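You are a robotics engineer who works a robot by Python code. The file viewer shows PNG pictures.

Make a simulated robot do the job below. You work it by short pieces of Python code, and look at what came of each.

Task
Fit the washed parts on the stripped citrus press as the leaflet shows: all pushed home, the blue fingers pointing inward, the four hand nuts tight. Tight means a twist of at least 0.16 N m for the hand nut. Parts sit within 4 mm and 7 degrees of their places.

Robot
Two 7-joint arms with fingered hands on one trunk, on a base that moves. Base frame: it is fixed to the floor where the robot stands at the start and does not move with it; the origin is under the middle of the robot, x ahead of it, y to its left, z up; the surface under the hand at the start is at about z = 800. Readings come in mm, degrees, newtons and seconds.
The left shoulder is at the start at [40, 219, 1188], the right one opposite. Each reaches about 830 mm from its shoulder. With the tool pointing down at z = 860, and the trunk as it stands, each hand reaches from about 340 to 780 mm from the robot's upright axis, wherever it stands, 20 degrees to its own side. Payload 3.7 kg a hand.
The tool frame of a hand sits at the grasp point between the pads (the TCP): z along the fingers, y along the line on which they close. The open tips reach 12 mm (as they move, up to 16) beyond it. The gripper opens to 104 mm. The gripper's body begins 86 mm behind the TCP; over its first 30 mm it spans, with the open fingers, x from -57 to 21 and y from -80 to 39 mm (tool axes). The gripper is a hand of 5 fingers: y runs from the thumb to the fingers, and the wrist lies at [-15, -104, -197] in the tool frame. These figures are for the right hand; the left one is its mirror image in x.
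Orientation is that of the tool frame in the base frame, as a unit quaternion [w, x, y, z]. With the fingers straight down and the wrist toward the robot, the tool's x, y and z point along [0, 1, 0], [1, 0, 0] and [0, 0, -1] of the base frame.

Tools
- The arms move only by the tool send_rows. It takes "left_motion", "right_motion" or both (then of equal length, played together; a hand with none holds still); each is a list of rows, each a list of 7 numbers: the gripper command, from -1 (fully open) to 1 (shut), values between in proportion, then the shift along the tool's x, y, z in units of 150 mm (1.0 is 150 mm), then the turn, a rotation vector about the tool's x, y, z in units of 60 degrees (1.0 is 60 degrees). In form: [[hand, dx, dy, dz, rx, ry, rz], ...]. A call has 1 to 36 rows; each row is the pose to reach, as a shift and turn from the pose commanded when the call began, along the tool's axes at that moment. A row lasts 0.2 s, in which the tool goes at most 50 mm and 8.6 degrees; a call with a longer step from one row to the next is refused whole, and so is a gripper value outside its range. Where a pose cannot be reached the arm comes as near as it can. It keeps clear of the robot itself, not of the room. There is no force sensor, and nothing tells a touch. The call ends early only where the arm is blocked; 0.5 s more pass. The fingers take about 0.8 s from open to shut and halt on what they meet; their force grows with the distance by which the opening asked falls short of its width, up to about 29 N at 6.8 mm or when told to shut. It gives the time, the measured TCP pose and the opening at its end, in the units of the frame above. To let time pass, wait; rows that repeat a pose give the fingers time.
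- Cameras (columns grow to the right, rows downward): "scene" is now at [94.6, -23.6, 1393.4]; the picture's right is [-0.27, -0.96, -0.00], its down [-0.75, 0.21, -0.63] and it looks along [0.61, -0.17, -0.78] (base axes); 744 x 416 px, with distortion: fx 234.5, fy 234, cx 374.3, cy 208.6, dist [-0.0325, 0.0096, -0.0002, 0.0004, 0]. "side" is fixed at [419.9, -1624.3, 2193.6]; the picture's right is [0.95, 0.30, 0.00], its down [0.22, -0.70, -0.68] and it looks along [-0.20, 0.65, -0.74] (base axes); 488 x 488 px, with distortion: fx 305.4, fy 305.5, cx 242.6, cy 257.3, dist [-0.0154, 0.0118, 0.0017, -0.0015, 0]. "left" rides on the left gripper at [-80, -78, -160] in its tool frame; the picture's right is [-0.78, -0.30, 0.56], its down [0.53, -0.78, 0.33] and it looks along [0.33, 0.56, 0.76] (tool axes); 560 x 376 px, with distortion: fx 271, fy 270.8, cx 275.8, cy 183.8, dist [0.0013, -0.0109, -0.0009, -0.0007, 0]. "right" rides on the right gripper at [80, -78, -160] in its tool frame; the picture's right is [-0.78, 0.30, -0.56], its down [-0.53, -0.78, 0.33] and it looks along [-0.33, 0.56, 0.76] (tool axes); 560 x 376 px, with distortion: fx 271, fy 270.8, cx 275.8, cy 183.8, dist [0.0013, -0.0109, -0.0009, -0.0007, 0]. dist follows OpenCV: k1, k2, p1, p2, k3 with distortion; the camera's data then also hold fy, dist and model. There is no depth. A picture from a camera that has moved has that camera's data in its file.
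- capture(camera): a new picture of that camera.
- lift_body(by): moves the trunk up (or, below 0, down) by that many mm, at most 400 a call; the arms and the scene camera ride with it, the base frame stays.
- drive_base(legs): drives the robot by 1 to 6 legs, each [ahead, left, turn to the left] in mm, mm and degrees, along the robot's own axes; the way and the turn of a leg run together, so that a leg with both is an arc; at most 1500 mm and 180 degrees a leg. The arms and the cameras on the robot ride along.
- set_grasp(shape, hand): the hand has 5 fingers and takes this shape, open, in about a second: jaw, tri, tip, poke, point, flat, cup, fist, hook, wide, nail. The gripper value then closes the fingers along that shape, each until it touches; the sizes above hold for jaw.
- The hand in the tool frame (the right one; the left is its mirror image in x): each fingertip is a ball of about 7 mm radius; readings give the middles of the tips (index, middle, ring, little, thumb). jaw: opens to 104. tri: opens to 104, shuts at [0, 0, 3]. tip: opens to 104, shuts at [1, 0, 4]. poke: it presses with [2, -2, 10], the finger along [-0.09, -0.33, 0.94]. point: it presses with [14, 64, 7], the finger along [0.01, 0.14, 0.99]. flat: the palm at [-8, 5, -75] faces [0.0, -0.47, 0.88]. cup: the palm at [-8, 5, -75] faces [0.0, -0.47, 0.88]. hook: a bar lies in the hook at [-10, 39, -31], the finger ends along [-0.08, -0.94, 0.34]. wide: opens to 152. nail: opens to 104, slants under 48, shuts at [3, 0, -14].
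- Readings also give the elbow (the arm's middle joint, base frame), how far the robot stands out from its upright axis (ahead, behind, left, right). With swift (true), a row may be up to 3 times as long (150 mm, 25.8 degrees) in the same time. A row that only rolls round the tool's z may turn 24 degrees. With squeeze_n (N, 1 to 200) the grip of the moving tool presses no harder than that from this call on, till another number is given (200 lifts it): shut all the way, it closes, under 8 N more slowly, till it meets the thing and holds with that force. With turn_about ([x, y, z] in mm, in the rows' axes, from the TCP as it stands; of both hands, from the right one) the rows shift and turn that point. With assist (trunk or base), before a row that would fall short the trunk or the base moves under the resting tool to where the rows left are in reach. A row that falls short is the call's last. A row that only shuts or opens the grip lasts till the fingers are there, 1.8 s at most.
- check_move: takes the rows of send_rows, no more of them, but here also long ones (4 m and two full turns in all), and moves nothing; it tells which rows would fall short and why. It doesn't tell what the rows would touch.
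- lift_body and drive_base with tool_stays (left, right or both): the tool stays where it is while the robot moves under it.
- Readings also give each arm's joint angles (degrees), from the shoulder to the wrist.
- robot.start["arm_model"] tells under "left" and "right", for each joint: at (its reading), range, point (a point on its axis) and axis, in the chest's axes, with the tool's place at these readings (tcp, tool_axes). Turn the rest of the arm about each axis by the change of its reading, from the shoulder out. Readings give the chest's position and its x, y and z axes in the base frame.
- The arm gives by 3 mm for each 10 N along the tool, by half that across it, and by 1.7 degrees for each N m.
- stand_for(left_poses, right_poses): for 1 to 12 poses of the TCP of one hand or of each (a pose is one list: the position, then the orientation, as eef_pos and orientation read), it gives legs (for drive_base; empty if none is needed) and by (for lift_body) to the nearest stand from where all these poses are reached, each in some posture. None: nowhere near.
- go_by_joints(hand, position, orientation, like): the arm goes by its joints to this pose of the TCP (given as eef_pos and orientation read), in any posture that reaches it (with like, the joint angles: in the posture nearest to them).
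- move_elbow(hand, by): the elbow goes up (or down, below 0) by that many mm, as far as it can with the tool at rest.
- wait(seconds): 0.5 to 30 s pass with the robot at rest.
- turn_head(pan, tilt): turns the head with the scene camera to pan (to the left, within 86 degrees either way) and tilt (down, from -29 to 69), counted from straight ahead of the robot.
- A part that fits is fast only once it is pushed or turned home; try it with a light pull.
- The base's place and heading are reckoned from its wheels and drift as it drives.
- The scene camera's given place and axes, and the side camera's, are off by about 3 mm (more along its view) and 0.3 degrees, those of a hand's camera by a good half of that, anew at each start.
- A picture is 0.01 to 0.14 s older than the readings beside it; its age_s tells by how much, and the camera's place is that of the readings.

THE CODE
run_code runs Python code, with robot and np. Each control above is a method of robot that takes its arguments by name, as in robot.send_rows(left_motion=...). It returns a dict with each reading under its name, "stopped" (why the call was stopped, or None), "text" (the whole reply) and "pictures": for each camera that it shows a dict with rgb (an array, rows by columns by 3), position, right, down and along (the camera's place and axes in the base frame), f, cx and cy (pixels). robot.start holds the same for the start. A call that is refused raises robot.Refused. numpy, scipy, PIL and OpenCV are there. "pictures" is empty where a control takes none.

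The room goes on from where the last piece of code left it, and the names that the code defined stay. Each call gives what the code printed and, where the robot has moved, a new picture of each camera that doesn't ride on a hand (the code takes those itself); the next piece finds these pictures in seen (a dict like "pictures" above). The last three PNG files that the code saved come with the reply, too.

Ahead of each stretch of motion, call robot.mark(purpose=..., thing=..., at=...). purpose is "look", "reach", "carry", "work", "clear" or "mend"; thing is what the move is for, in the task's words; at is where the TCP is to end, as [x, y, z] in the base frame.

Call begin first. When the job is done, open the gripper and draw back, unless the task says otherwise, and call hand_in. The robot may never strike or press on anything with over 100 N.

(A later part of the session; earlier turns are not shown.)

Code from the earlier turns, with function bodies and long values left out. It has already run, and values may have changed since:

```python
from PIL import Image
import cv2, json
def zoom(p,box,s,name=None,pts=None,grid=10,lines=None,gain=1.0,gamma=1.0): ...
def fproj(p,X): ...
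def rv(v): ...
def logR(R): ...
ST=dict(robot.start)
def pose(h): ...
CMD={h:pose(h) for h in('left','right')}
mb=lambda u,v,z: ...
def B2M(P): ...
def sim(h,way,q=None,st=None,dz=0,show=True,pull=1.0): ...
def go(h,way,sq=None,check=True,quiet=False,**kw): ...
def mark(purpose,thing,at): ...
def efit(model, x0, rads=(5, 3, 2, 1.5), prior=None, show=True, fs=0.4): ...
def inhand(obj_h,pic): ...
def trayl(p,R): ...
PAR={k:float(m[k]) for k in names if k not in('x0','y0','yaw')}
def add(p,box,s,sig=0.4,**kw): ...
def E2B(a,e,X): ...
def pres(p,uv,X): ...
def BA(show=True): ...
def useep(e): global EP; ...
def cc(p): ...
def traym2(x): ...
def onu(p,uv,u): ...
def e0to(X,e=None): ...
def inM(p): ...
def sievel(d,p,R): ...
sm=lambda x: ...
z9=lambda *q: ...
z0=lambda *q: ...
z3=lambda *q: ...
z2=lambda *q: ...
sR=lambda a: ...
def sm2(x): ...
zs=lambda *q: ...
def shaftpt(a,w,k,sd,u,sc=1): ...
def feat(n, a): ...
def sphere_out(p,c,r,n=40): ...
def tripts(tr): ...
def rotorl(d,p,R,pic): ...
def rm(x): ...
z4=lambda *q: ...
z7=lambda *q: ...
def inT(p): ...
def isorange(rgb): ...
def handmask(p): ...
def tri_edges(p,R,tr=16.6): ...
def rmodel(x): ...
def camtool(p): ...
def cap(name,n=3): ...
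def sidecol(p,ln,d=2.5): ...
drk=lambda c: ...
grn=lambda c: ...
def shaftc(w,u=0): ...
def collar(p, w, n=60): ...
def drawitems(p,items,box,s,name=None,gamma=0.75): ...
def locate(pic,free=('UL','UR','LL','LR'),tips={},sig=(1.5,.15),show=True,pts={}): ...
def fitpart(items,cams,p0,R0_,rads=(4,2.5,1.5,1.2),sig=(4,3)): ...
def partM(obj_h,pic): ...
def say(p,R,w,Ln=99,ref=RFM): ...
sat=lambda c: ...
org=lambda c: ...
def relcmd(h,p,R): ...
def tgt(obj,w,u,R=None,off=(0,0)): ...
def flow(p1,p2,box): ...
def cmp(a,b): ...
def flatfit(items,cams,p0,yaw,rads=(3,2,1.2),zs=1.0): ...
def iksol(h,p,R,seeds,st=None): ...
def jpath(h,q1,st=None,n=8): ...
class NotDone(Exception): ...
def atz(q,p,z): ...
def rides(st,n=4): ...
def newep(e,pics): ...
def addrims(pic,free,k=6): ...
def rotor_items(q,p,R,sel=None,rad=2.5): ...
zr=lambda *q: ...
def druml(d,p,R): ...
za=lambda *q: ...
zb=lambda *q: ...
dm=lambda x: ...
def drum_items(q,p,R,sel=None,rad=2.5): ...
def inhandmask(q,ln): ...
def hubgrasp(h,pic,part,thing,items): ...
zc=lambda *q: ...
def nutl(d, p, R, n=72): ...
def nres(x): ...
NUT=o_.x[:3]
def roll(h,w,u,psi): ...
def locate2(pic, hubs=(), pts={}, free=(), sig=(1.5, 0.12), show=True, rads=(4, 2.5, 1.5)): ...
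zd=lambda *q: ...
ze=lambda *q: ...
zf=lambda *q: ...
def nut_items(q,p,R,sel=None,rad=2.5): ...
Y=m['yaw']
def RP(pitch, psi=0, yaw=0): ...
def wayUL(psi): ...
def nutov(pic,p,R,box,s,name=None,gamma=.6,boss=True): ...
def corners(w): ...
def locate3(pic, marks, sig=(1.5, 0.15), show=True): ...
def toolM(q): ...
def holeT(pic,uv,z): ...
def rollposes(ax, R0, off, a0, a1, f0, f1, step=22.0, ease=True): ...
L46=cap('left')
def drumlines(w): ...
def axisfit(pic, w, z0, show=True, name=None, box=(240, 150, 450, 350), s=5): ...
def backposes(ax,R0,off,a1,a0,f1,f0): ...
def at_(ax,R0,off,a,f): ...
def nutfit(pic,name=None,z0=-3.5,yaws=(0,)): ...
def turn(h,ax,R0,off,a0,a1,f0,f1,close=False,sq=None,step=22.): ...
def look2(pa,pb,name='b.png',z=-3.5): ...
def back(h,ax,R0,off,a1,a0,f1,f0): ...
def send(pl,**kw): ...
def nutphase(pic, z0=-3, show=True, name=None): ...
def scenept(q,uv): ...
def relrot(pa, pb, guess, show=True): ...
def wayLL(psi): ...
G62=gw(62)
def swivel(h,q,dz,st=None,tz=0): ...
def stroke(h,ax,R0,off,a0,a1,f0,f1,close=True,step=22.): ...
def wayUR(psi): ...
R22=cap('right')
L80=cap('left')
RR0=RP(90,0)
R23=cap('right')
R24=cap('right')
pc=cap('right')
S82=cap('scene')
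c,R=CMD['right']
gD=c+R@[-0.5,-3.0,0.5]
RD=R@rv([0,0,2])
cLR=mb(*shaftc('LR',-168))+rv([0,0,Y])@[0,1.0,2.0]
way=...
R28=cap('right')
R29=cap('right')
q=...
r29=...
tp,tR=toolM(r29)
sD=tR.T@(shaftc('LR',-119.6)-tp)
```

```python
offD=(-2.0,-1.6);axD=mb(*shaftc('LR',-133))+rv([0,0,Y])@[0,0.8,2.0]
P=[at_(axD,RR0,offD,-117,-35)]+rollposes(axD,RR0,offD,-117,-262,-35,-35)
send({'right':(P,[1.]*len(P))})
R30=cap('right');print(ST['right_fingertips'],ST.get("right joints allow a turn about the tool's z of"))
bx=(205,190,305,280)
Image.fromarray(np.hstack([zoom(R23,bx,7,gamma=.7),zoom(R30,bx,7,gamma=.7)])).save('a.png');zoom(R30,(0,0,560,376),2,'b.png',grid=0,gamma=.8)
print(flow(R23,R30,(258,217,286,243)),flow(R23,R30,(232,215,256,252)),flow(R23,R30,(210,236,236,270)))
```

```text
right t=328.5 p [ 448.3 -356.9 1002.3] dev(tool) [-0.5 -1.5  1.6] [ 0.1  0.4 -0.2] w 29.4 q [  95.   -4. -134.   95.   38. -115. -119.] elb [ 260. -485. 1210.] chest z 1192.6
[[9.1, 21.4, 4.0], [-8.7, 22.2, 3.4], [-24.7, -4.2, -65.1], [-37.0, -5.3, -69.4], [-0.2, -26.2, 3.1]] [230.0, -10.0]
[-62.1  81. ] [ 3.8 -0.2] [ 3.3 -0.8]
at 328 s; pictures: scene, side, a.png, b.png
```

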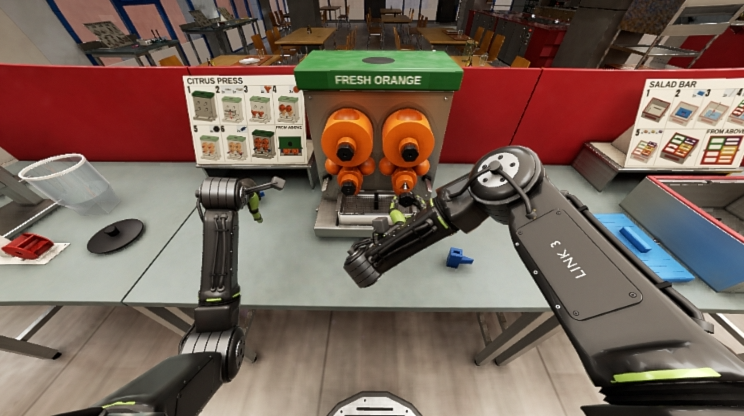

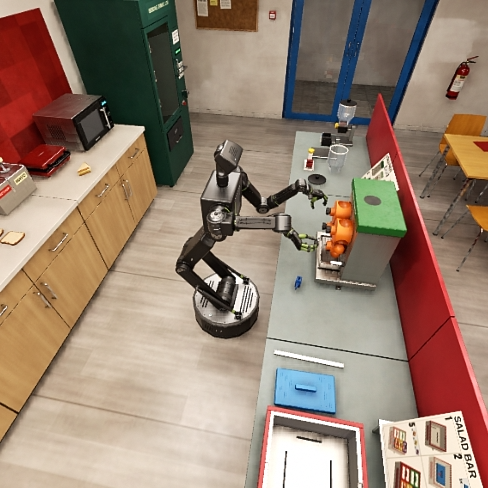

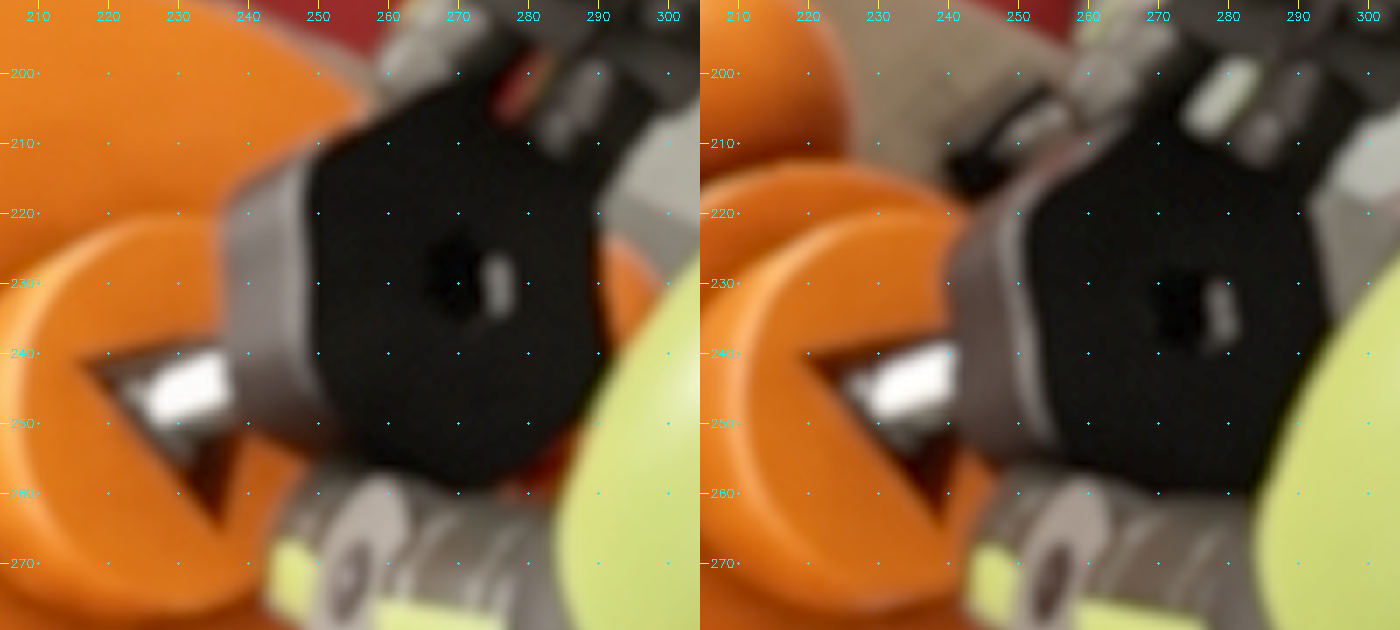

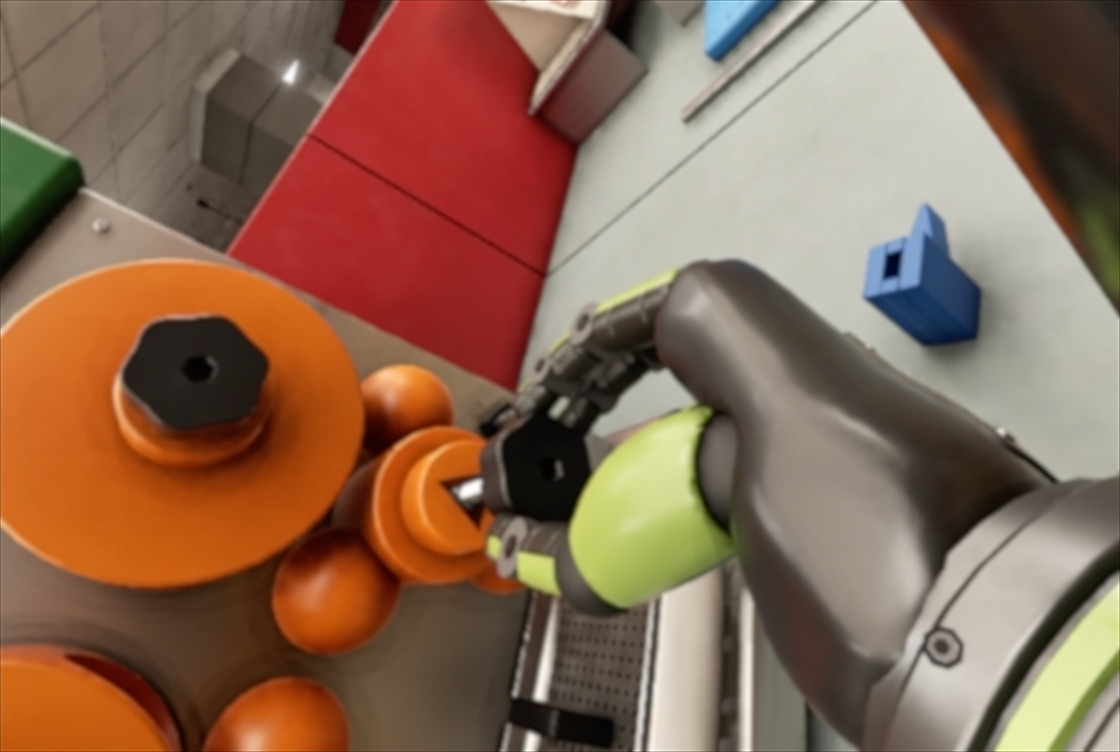

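```python
R31=cap('right')
r30=locate3(R31,[('LRc',(218.5,240.2)),('LRc',(239.7,265.3)),('topR',(49.8,113),1),(shaftc('UR',-126.3),(99.3,184.5),.8)],sig=(2.5,.15))
tp,tR=toolM(r30);print('tool M',tp.round(1),'cmd',B2M(CMD['right'][0]).round(1),'read',B2M(pose('right')[0]).round(1))
sD=tR.T@(shaftc('LR',-119.6)-tp);print('stud tip in tool',sD.round(1))
def nutface(pic,p0,y0,name=None):
    # outer face (black) against its lit side, plus the side against the hub
    t=inT(pic);x=np.r_[p0,0,0,y0].astype(float)
    L_=lambda x:nutl(NUT,x[:3],rv([x[3],x[4],0])@rv([0,0,x[5]]),96)[:2]
    for rad in(3,2,1.5):
        ls=L_(x);U=[fproj(t,l).astype(np.float32) for l in ls]
        i,o=sidecol(t,ls[0],3);s0=(i.max(1)<50)&(o.max(1)>i.max(1)+30)&~grn(o)&~((U[0][:,1]>252)&(U[0][:,0]<285))&~((U[0][:,1]<214)&(U[0][:,0]>262))
        i,o=sidecol(t,ls[1],3);s1=np.array([cv2.pointPolygonTest(U[0],(float(a),float(b)),True)<-3 for a,b in U[1]])&(o[:,0]>1.4*o[:,1])&(o[:,0]>i[:,0]+20)
        mod=lambda x:[(t,L_(x)[0],dict(sel=s0,chan=lambda im:im.mean(2))),(t,L_(x)[1],dict(sel=s1,chan=lambda im:im[...,0]-im[...,2]))]
        x=efit(mod,x,rads=(rad,),prior=lambda x:(x-np.r_[p0,0,0,y0])/[4,4,.5,3,3,10],show=rad==1.5)
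    print('nut',x.round(1))
    return drawitems(t,mod(x),(215,190,315,280),7,name)
Image.fromarray(np.hstack([nutface(R23,(0,-.6,-1.5),0),nutface(R31,(-3,-1.7,-1.5),-7)])).save('a.png');print(flow(R30,R31,(232,215,256,252)))
zoom(r30,(30,95,130,205),8,'b.png',pts=np.array([feat('topR',PAR)[0],shaftc('UR',-126.3)]),gamma=.6)
```

```text
right corr [1.01, -2.21, 2.11, -0.02, 0.07, 0.03] res px [[0.1, -0.1], [-0.1, 0.2], [0.5, 0.4], [-0.1, -0.4]]
tool M [-167.   -78.5 1002.4] cmd [-168.   -79.1 1002.5] read [-166.4  -77.5 1002.3]
stud tip in tool [-4.   0.1 47.4]
n 72 median |res| 0.19 inl 0.89
nut [ 1.3 -1.8 -3.3  1.4  5.1  2.1]
n 56 median |res| 0.20 inl 0.91
nut [-3.1 -2.4 -1.8 -0.   3.6 -5.4]
[0. 0.]
at 328 s; pictures: a.png, b.png
```

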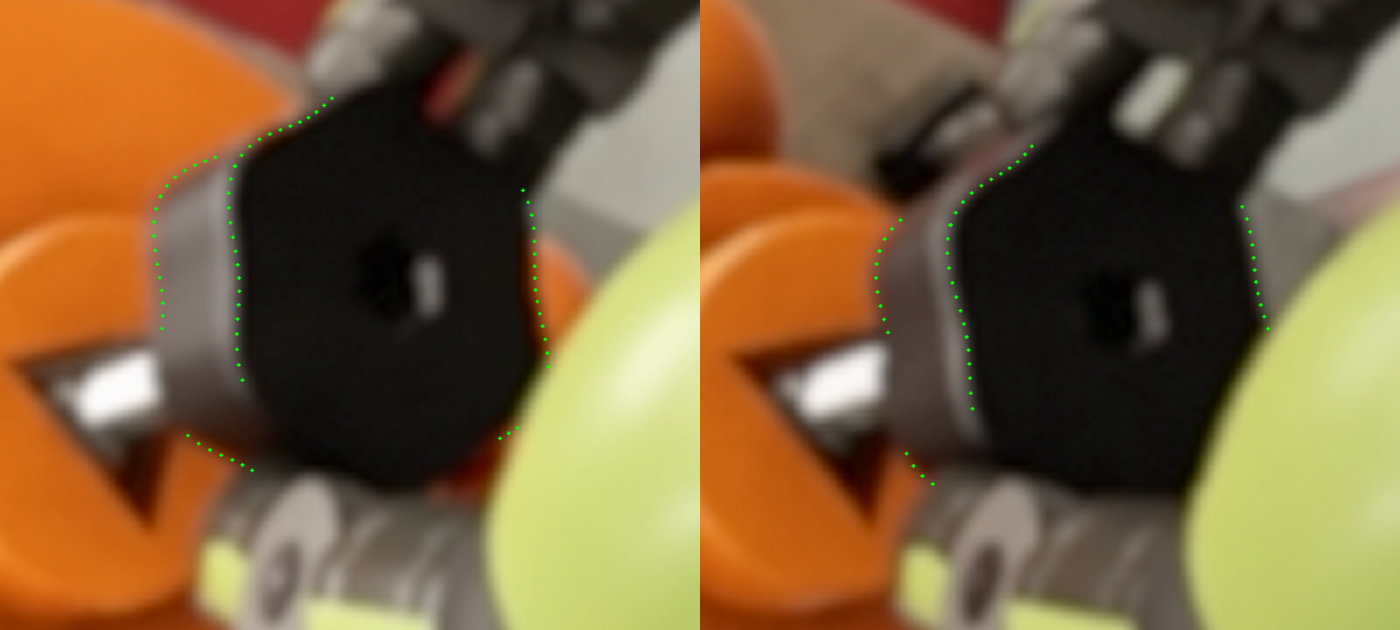

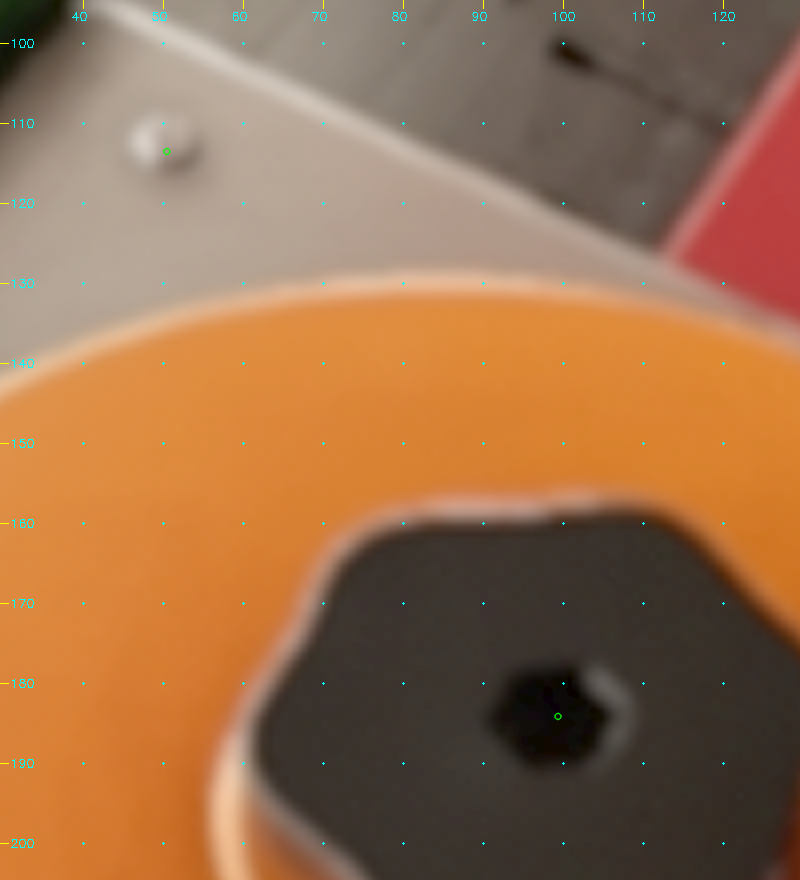

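```python
offD=(-3.2,-1.8);c_,R_c=CMD['right'];axD0=c_+R_c@[offD[0]+.1,offD[1]+2.1,34.5];print(B2M(axD0))
go('right',[at_(axD0,RR0,offD,-264,-12),at_(axD0,RR0,offD,-272,10)+(dict(v=6),)],v=14,blend=4)
R32=cap('right');print(ST['right_fingertips'],ST.get("right joints allow a turn about the tool's z of"))
Image.fromarray(np.hstack([zoom(R24,bx,7,gamma=.7),zoom(R32,bx,7,gamma=.7)])).save('a.png');print(flow(R31,R32,(232,215,256,252)))
zoom(R32,(0,0,560,376),2,'b.png',grid=0,gamma=.8)
```

```text
[-133.5  -79.   999.4]
right t=330.4 p [ 486.8 -352.7 1002.2] dev(tool) [-0.4 -2.9 -4.2] [-0.  -0.1 -0.2] w 29.7 q [  89.   -1. -131.   84.   25. -114. -137.] elb [ 263. -497. 1173.] chest z 1191.4
[[10.2, 19.8, 4.3], [-8.7, 22.2, 3.4], [-24.7, -4.2, -65.1], [-37.0, -5.3, -69.4], [1.3, -27.1, 3.0]] [270.0, -20.0]
[-8.   9.9]
at 330 s; pictures: scene, side, a.png, b.png
```

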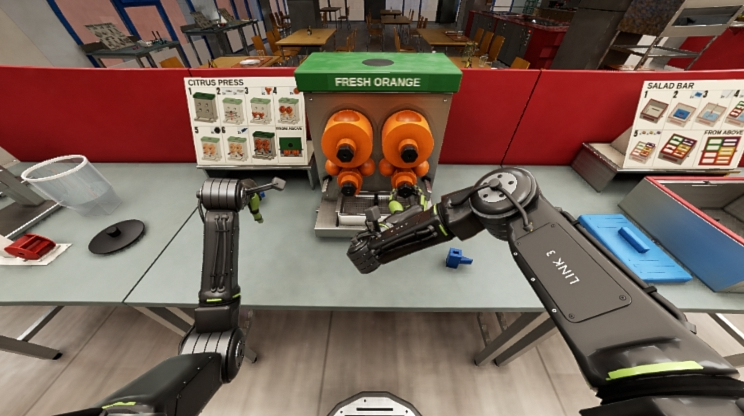

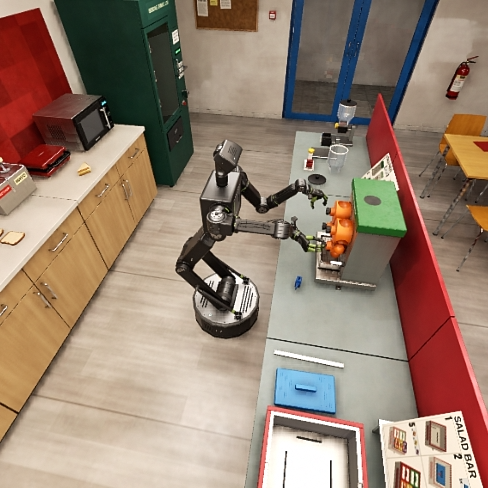

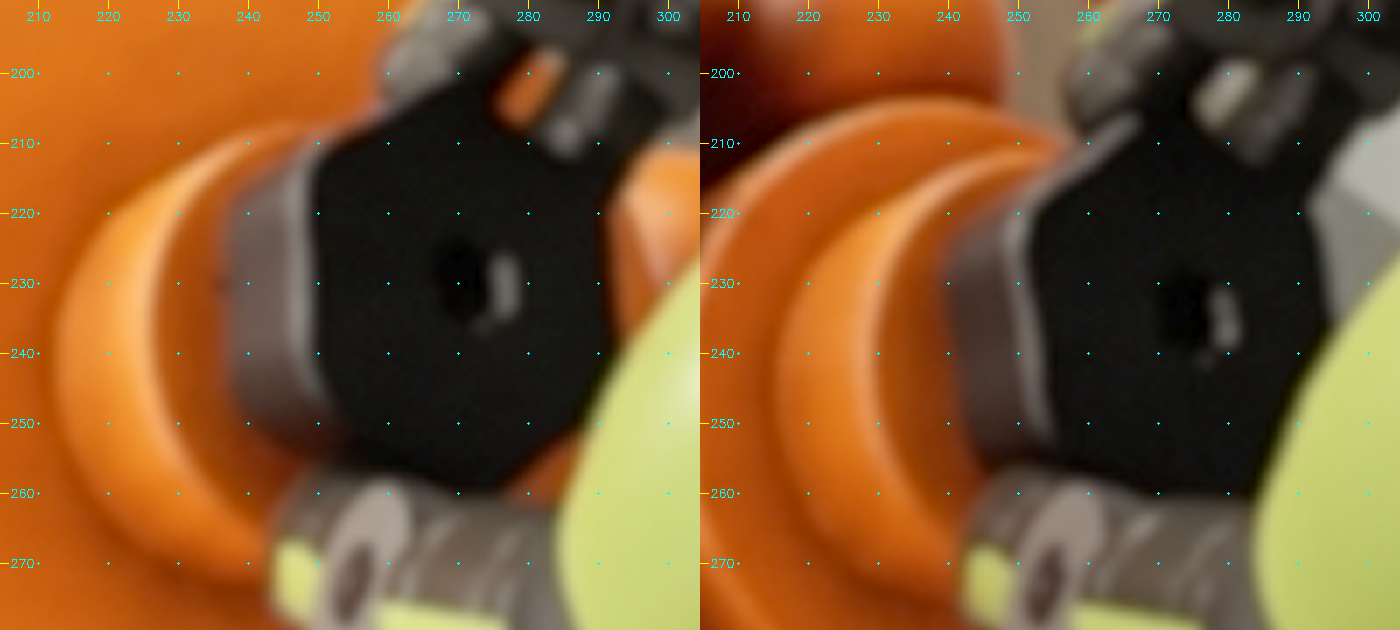

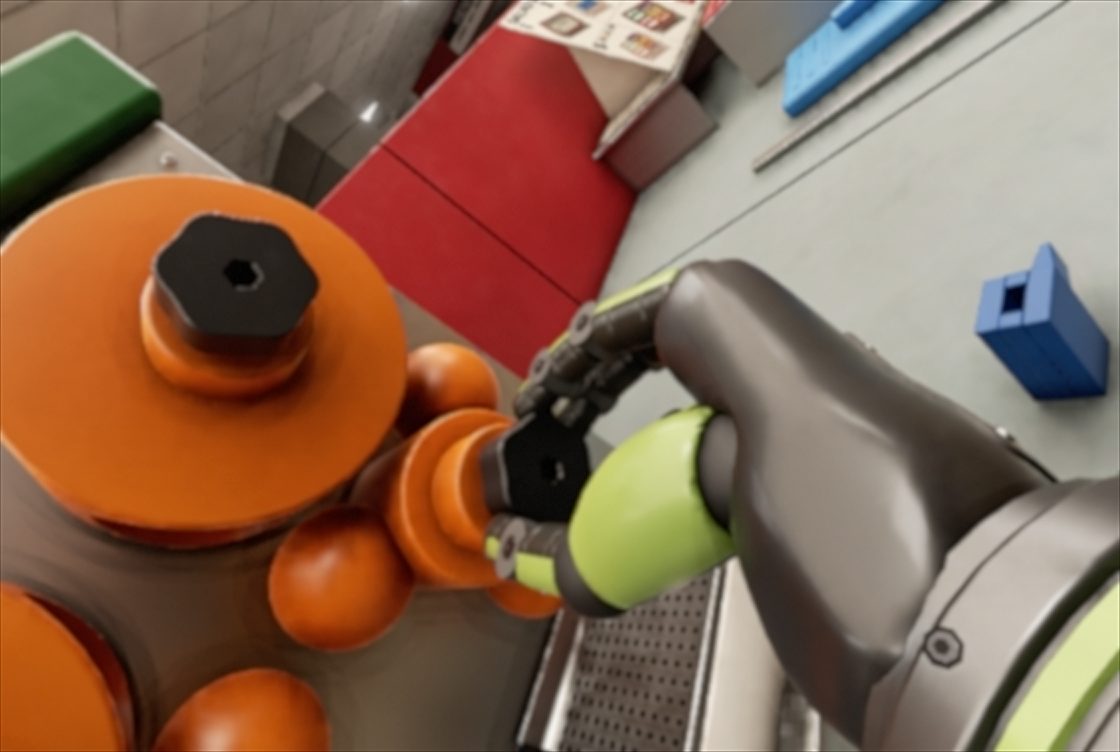

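```python
axD=mb(*shaftc('LR',-133.5))+rv([0,0,Y])@[0,0.6,1.4];offD=(-3.3,-2.2)
mark('work','hand nut (lower right): screw on',CMD['right'][0])
P=[at_(axD,RR0,offD,-266,10)]+rollposes(axD,RR0,offD,-266,-32,10,10,step=15)
send({'right':(P,[1.]*len(P))});cntD=240
R33=cap('right');print(ST['right_fingertips'],ST.get("right joints allow a turn about the tool's z of"));nutphase(R33,z0=-1.5)
send({'right':([at_(axD,RR0,offD,-32,f) for f in(7,4)],[1.,1.])})
R34=cap('right');relrot(R33,R34,0);print(flow(R33,R34,(262,220,290,246)))
look2(R33,R34)
```

```text
right t=334.4 p [ 488.6 -347.3  998.9] dev(tool) [ 1.5 -0.7 -1.8] [-0.2 -0.  -0.7] w 30.3 q [ 12.   4. -18.  91.  -0.  20. -30.] elb [  36. -560.  888.] chest z 1192.3
[[7.4, 18.7, 2.9], [-8.7, 22.2, 3.4], [-24.7, -4.2, -65.1], [-37.0, -5.3, -69.4], [-1.2, -27.2, 3.2]] [30.0, -260.0]
nut x,y,phase [ 0.5 -2.4 22.2] score 17
right t=335.0 p [ 486.4 -347.1  998.2] dev(tool) [ 2.2 -1.1  2. ] [ 0.1  0.1 -0.5] w 29.7 q [ 11.   4. -18.  92.  -0.  20. -30.] elb [  32. -564.  885.] chest z 1192.7
moved [-0.3  0.1 -0.6] turned [0.11, -0.04, 1.29] n 173 res 0.43
[-0.7  0.1]
at 335 s; pictures: scene, side, b.png
```

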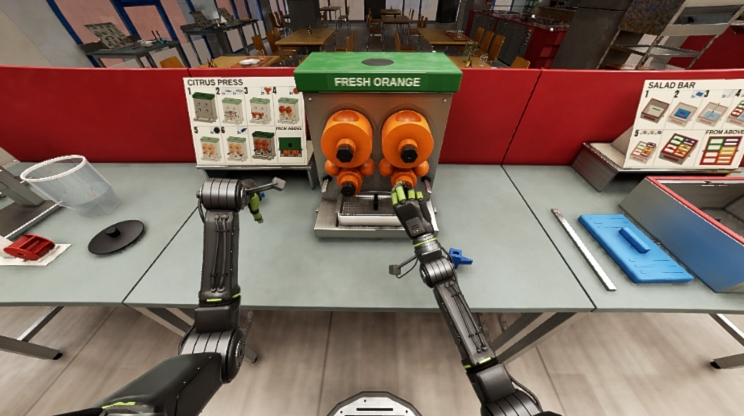

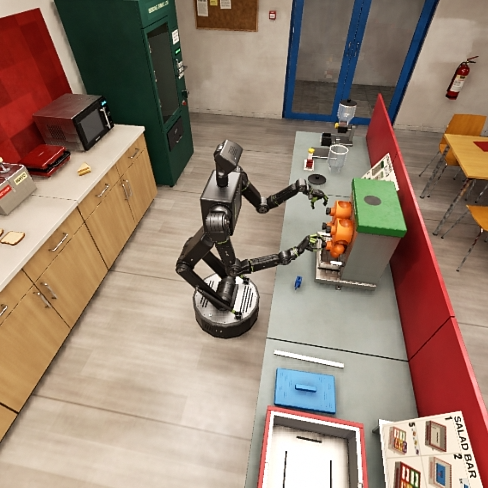

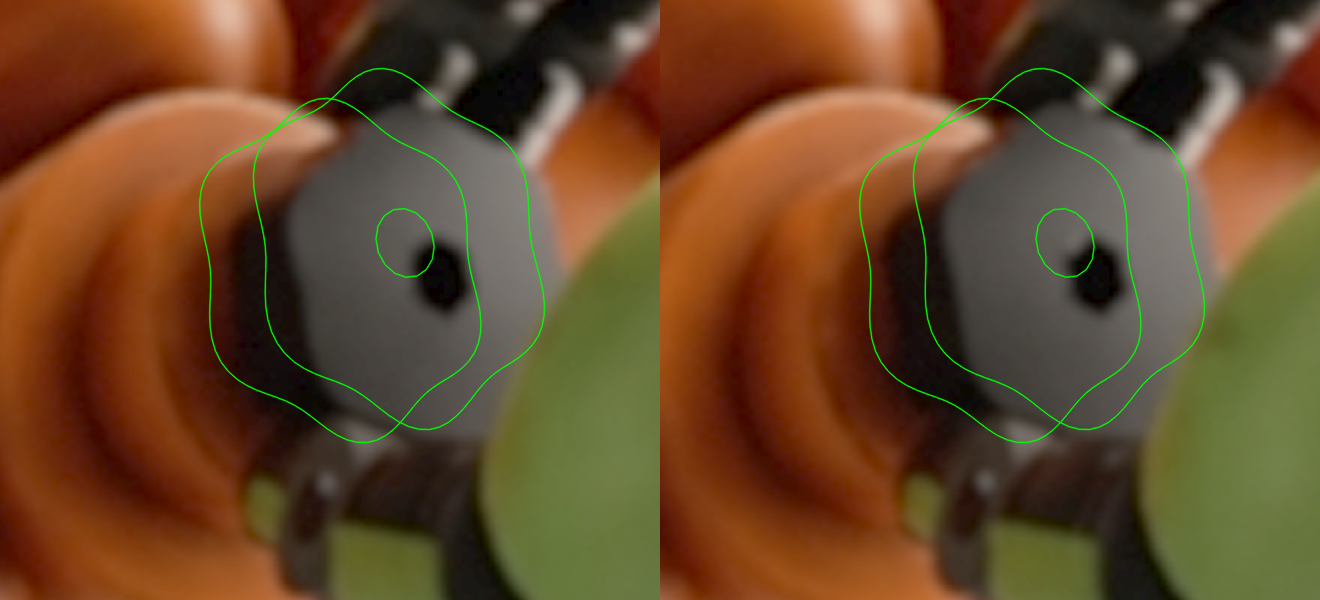

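```python
offD=(0.0,-0.8);fD=7.0
back('right',axD,RR0,offD,-32,-277,4,fD)
pa=cap('right',1);xa=nutphase(pa,z0=-1.5);print('  q',np.round(ST['right_joint angles']),ST.get("right joints allow a turn about the tool's z of"));look2(R24,pa)
```

```text
nut x,y,phase [-0.3 -0.7 -0.3] score 50
  q [  89.   -2. -133.   84.   24. -116. -140.] [270.0, -10.0]
at 339 s; pictures: scene, side, b.png
```

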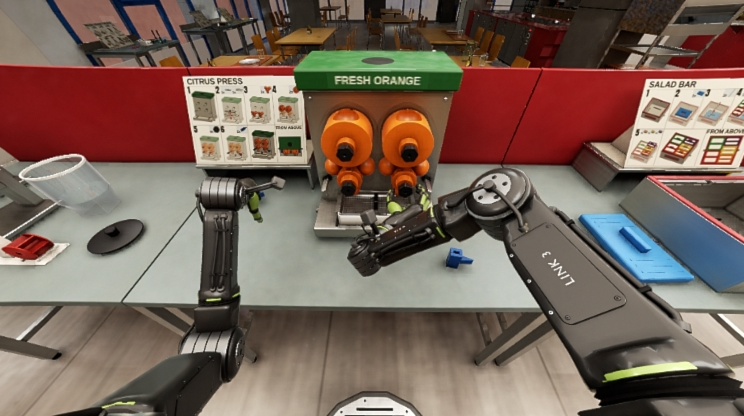

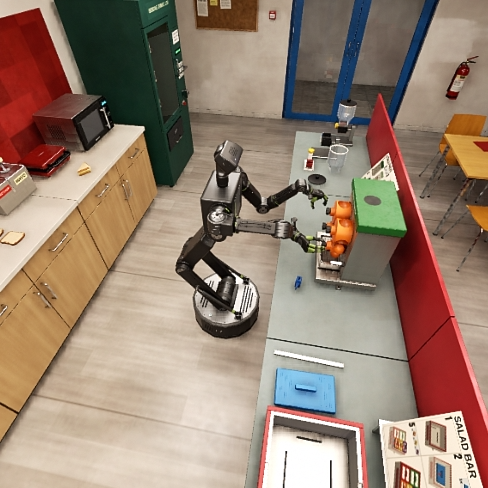

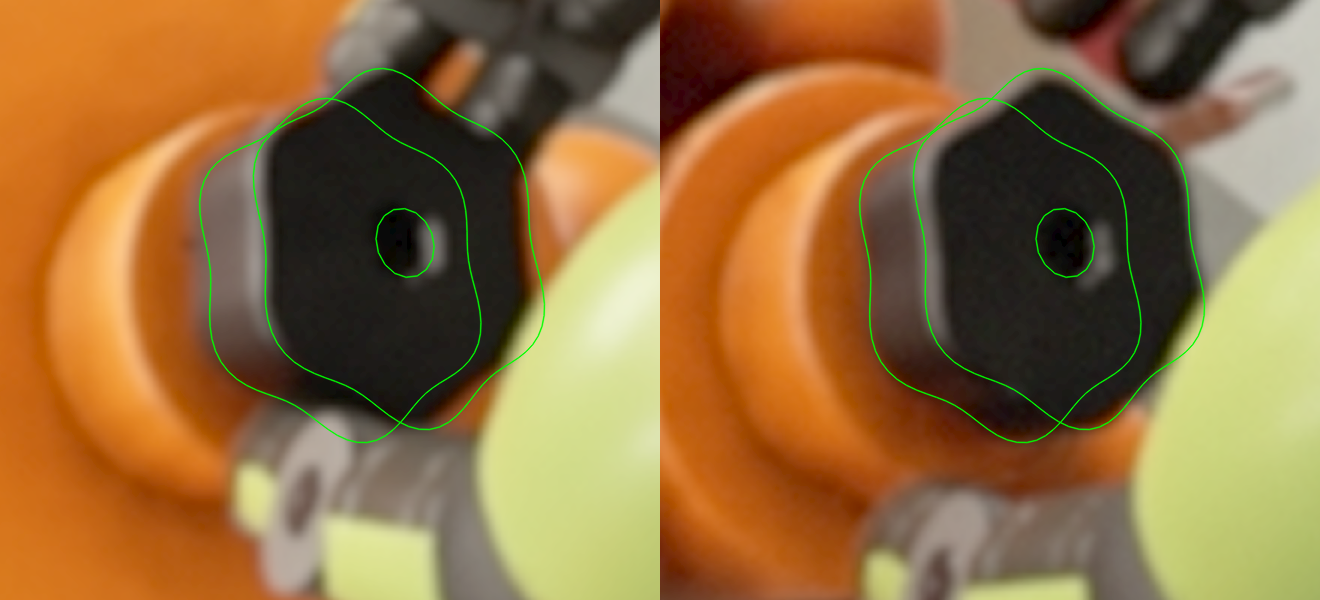

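```python
for k in range(3):
    if k:
        back('right',axD,RR0,offD,-37,-277,fD,fD)
        pa=cap('right',1);xa=nutphase(pa,z0=-1.5);print('  q',np.round(ST['right_joint angles']))
        assert abs(xa[0])<3.2 and abs(xa[1]+.5)<3.2 and abs(xa[2])<10
    stroke('right',axD,RR0,offD,-277,-37,fD,fD+.8);fD+=.8;cntD+=240
    pb=cap('right',1);x=nutphase(pb,z0=-1.5);print('  count',cntD,[ST['right_fingertips'][i] for i in(0,1,4)])
    look2(pa,pb,'abc'[k]+'.png')
    assert abs(x[2]-xa[2])<9
```

```text
right t=342.1 p [ 488.4 -350.5 1000.8] dev(tool) [ 1.   0.7 -0.2] [ 0.2 -0.  -0.3] w 34.2 q [ 12.   8. -21.  93.   3.  17. -34.] elb [  42. -584.  888.] chest z 1192.2
nut x,y,phase [-1.2  0.3  1.1] score 47
  count 480 [[9.3, 23.8, 3.3], [-8.6, 23.6, 2.8], [-1.1, -25.3, 3.0]]
nut x,y,phase [ 1.8 -1.2 -0.8] score 52
  q [  88.   -2. -133.   83.   23. -116. -140.]
right t=350.4 p [ 488.4 -352.6 1000.4] dev(tool) [-0.5 -0.9 -1.2] [-0.2 -0.  -0.3] w 32.9 q [ 12.   8. -21.  93.   4.  18. -34.] elb [  41. -585.  888.] chest z 1192.0
nut x,y,phase [ 0.6  0.4 -2.4] score 48
  count 720 [[9.1, 24.0, 3.8], [-9.2, 23.7, 3.4], [0.1, -25.1, 3.0]]
nut x,y,phase [ 0.1 -2.2 -0.7] score 50
  q [  88.   -2. -133.   83.   23. -116. -140.]
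right t=358.0 p [ 490.7 -352.9  999.6] dev(tool) [-0.4 -1.9  0.2] [-0.2 -0.5 -0.4] w 33.8 q [ 12.   8. -20.  92.   2.  18. -33.] elb [  41. -582.  888.] chest z 1192.4
nut x,y,phase [0.2 0.4 0.2] score 50
  count 960 [[8.7, 24.6, 3.7], [-8.9, 23.2, 2.3], [0.0, -25.5, 3.1]]
at 358 s; pictures: scene, side, a.png, b.png, c.png
```

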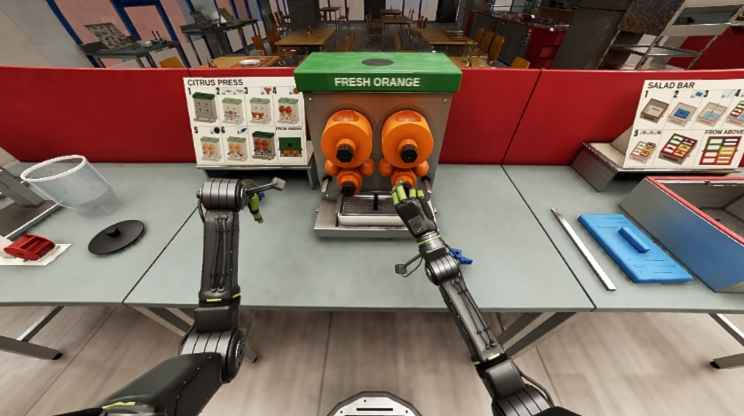

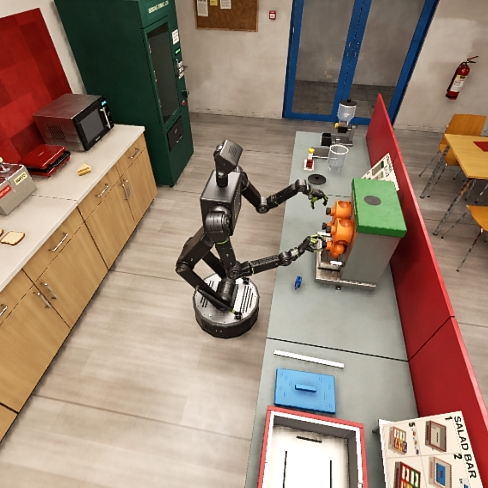

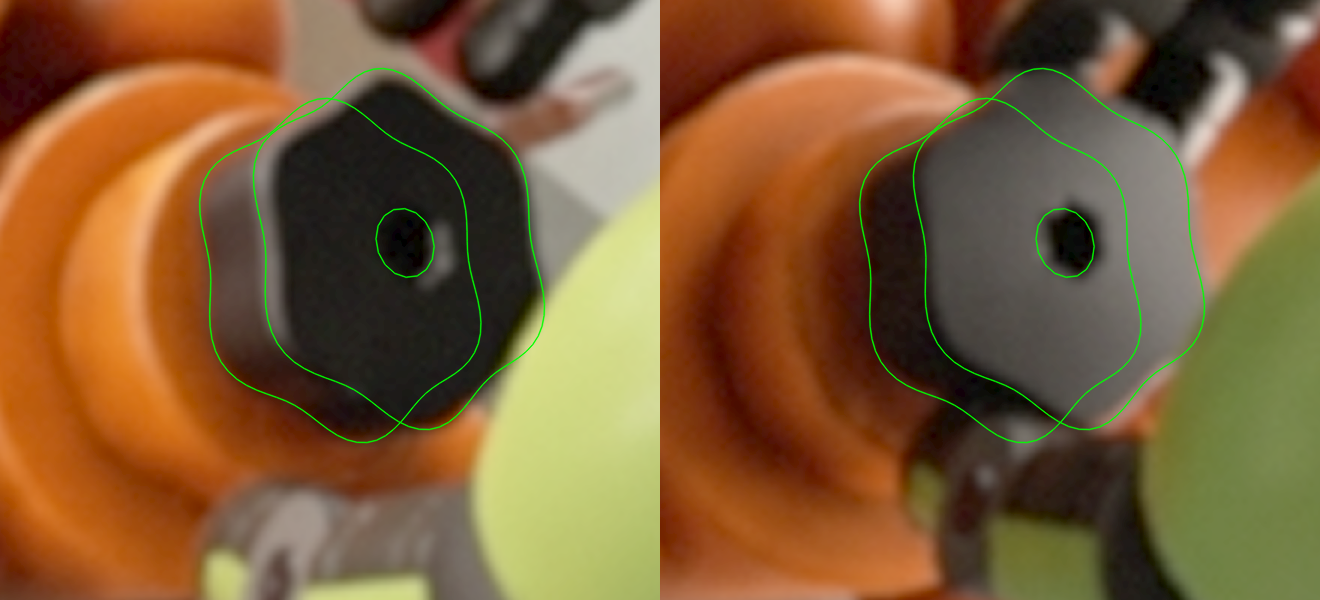

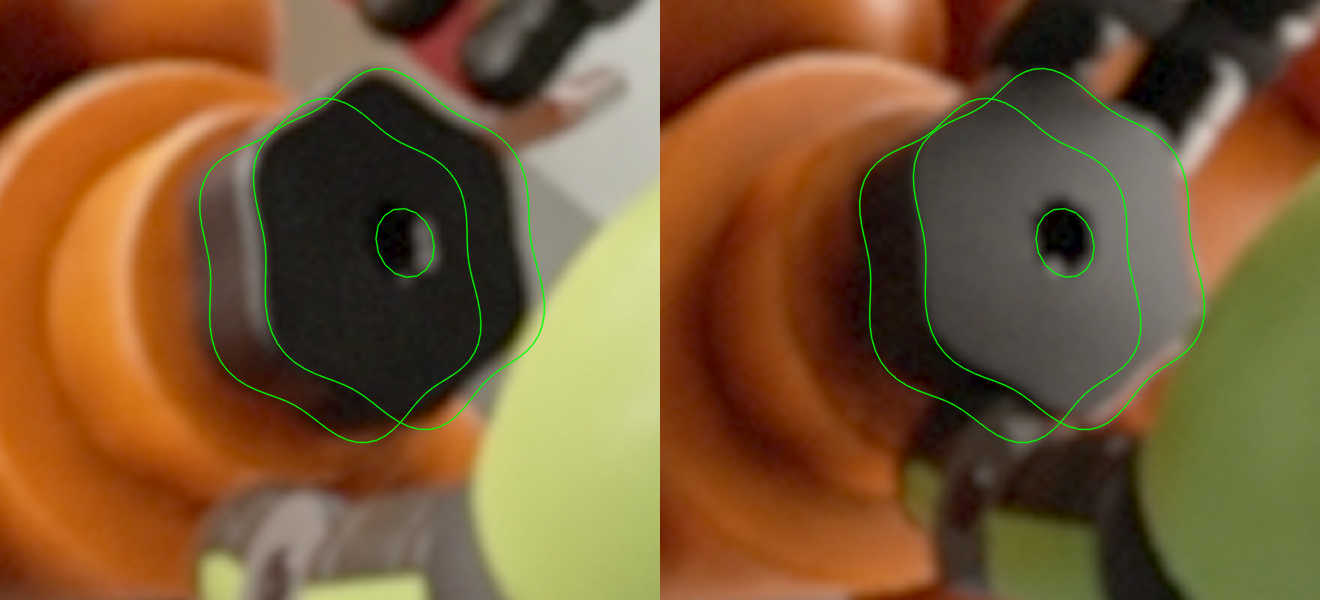

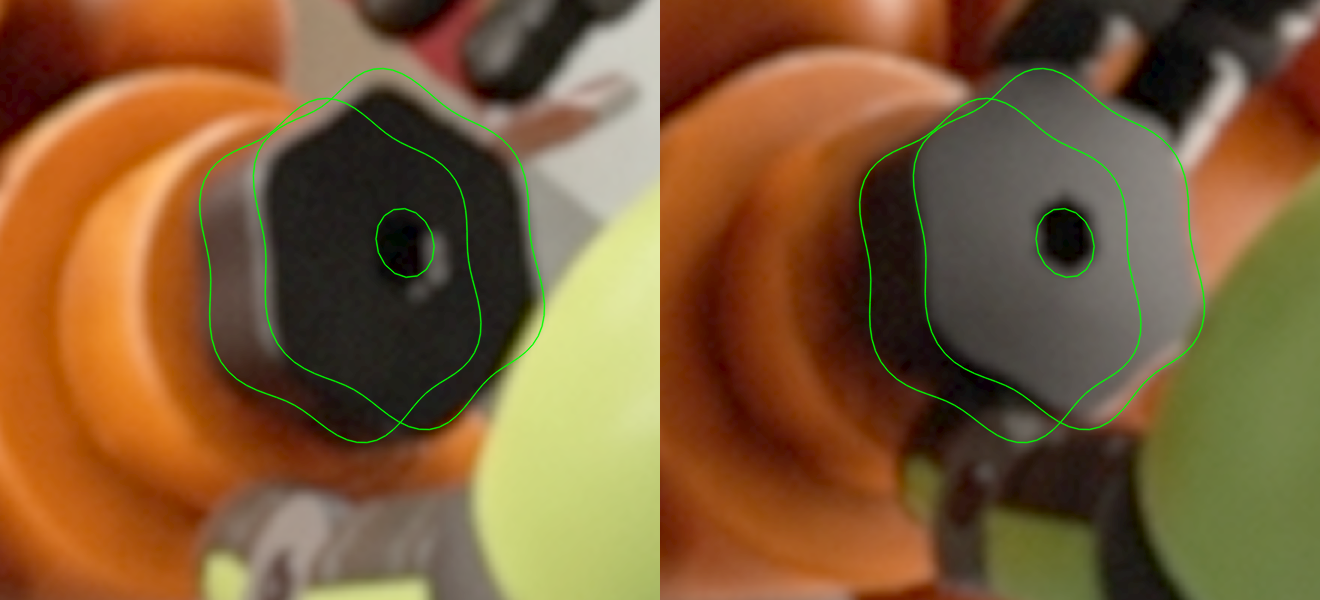

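```python
back('right',axD,RR0,offD,-37,-277,fD,fD)
pa=cap('right',1);xa=nutphase(pa,z0=-1.5)
stroke('right',axD,RR0,offD,-277,-102,fD,fD+.6);fD+=.6;cntD+=175;aD_=-102
pb=cap('right');x=nutphase(pb,z0=-1.5);print('  count',cntD,[ST['right_fingertips'][i] for i in(0,1,4)]);look2(pa,pb,'a.png')
assert abs(x[2]-xa[2])<8
stroke('right',axD,RR0,offD,aD_,aD_+34,fD,fD,close=False,step=10);aD_+=34;cntD+=34
pc=cap('right');x=nutphase(pc,z0=-1.5);print('  count',cntD,[ST['right_fingertips'][i] for i in(0,1,4)]);look2(pb,pc,'b.png')
```

```text
nut x,y,phase [ 0.6 -1.6  0.9] score 52
right t=365.2 p [ 491.  -352.6  997.2] dev(tool) [ 3.1 -0.9 -0. ] [ 0.   0.2 -0.8] w 32.8 q [ 43.  40. -59. 108.   3. -25. -46.] elb [ 156. -727. 1012.] chest z 1190.0
nut x,y,phase [-0.8  0.3 20.8] score 24
  count 1135 [[8.8, 21.7, 3.8], [-9.0, 24.6, 4.3], [-3.4, -24.5, 1.9]]
Traceback (most recent call last):
  File "code162", line 5, in <module>
    assert abs(x[2]-xa[2])<8
           ^^^^^^^^^^^^^^^^^
AssertionError
at 365 s; pictures: scene, side, a.png
```

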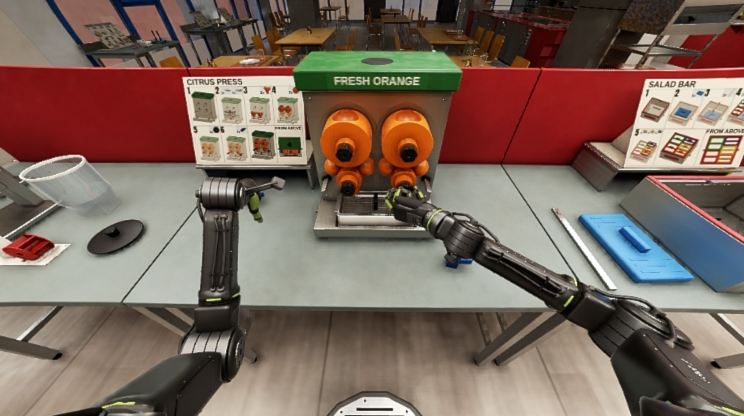

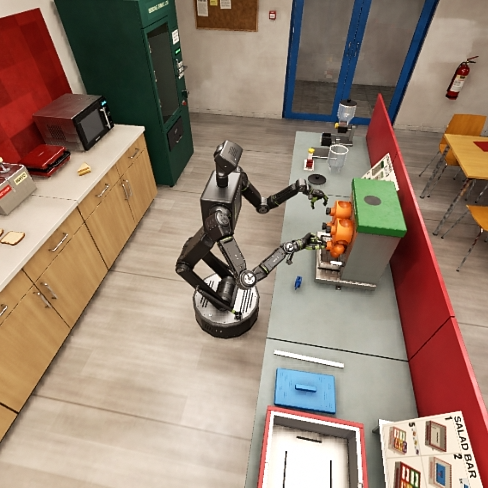

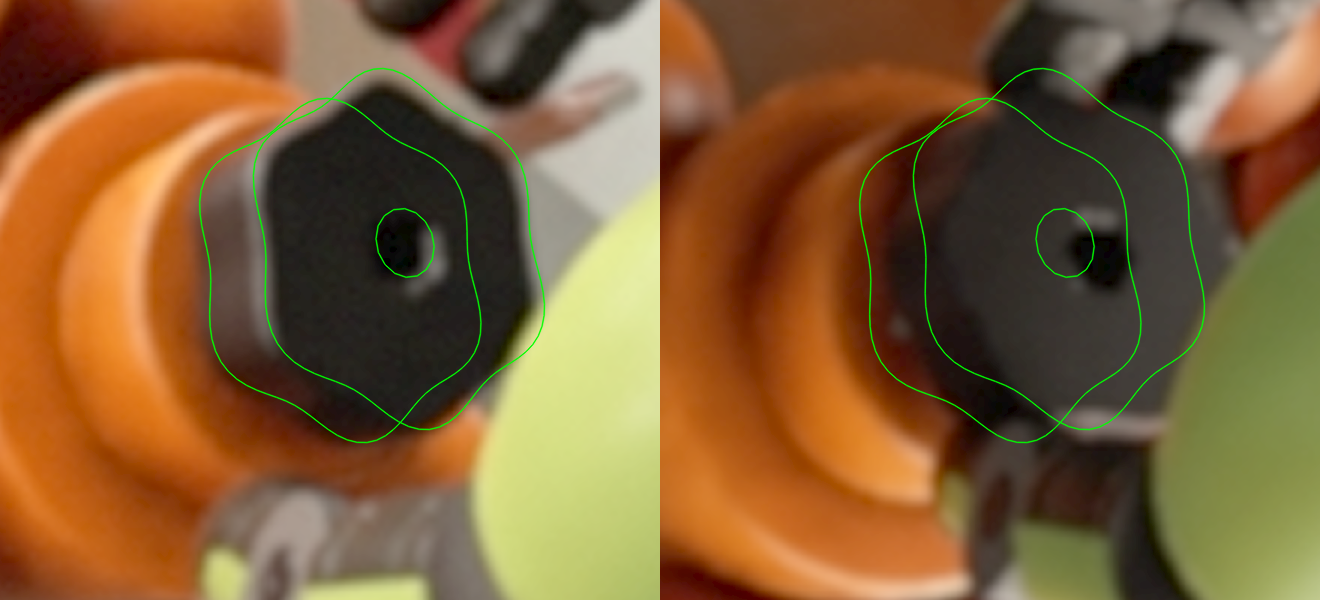

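```python
mark('clear','hand nut (lower right)',at_(axD,RR0,offD,aD_,-30)[0])
send({'right':([CMD['right']],[G62])},check=False)
R35=cap('right');x=relrot(pb,R35,0);print('twist about %.2f N m'%(x[5]/1.7));nutphase(R35,z0=-1.5);look2(pb,R35)
r32=inM(R32)
a=zoom(R31,(420,90,505,185),7,gamma=.7);b=zoom(R32,(475,110,560,205),7,gamma=.7)
Image.fromarray(np.hstack([a,b])).save('a.png')
a=zoom(S82,(438,240,480,275),14,gamma=.7);b=zoom(R29,(280,30,329,71),12,gamma=.7);c=zoom(L80,(250,135,310,190),9,gamma=.7);d=zoom(L46,(215,45,265,100),9,gamma=.7)
def grid(ims,n=2):
    H=max(i.shape[0] for i in ims);W=max(i.shape[1] for i in ims);ims=[np.pad(i,((0,H-i.shape[0]),(0,W-i.shape[1]),(0,0))) for i in ims]
    while len(ims)%n: ims.append(np.zeros_like(ims[0]))
    return np.vstack([np.hstack(ims[i:i+n]) for i in range(0,len(ims),n)])
Image.fromarray(grid([a,b,c,d])).save('c.png')
```

```text
right t=367.5 p [ 489.6 -349.5  998.1] dev(tool) [ 1.5  2.1 -1.1] [-0.2  0.  -0.1] w 62.3 q [ 43.  40. -59. 108.   2. -24. -46.] elb [ 154. -723. 1010.] chest z 1190.0
moved [-1.8  1.8 -0.1] turned [0.03, -0.11, 0.73] n 255 res 0.25
twist about 0.43 N m
nut x,y,phase [-0.3 -2.1  9.1] score 31
at 367 s; pictures: scene, side, b.png, a.png, c.png
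```

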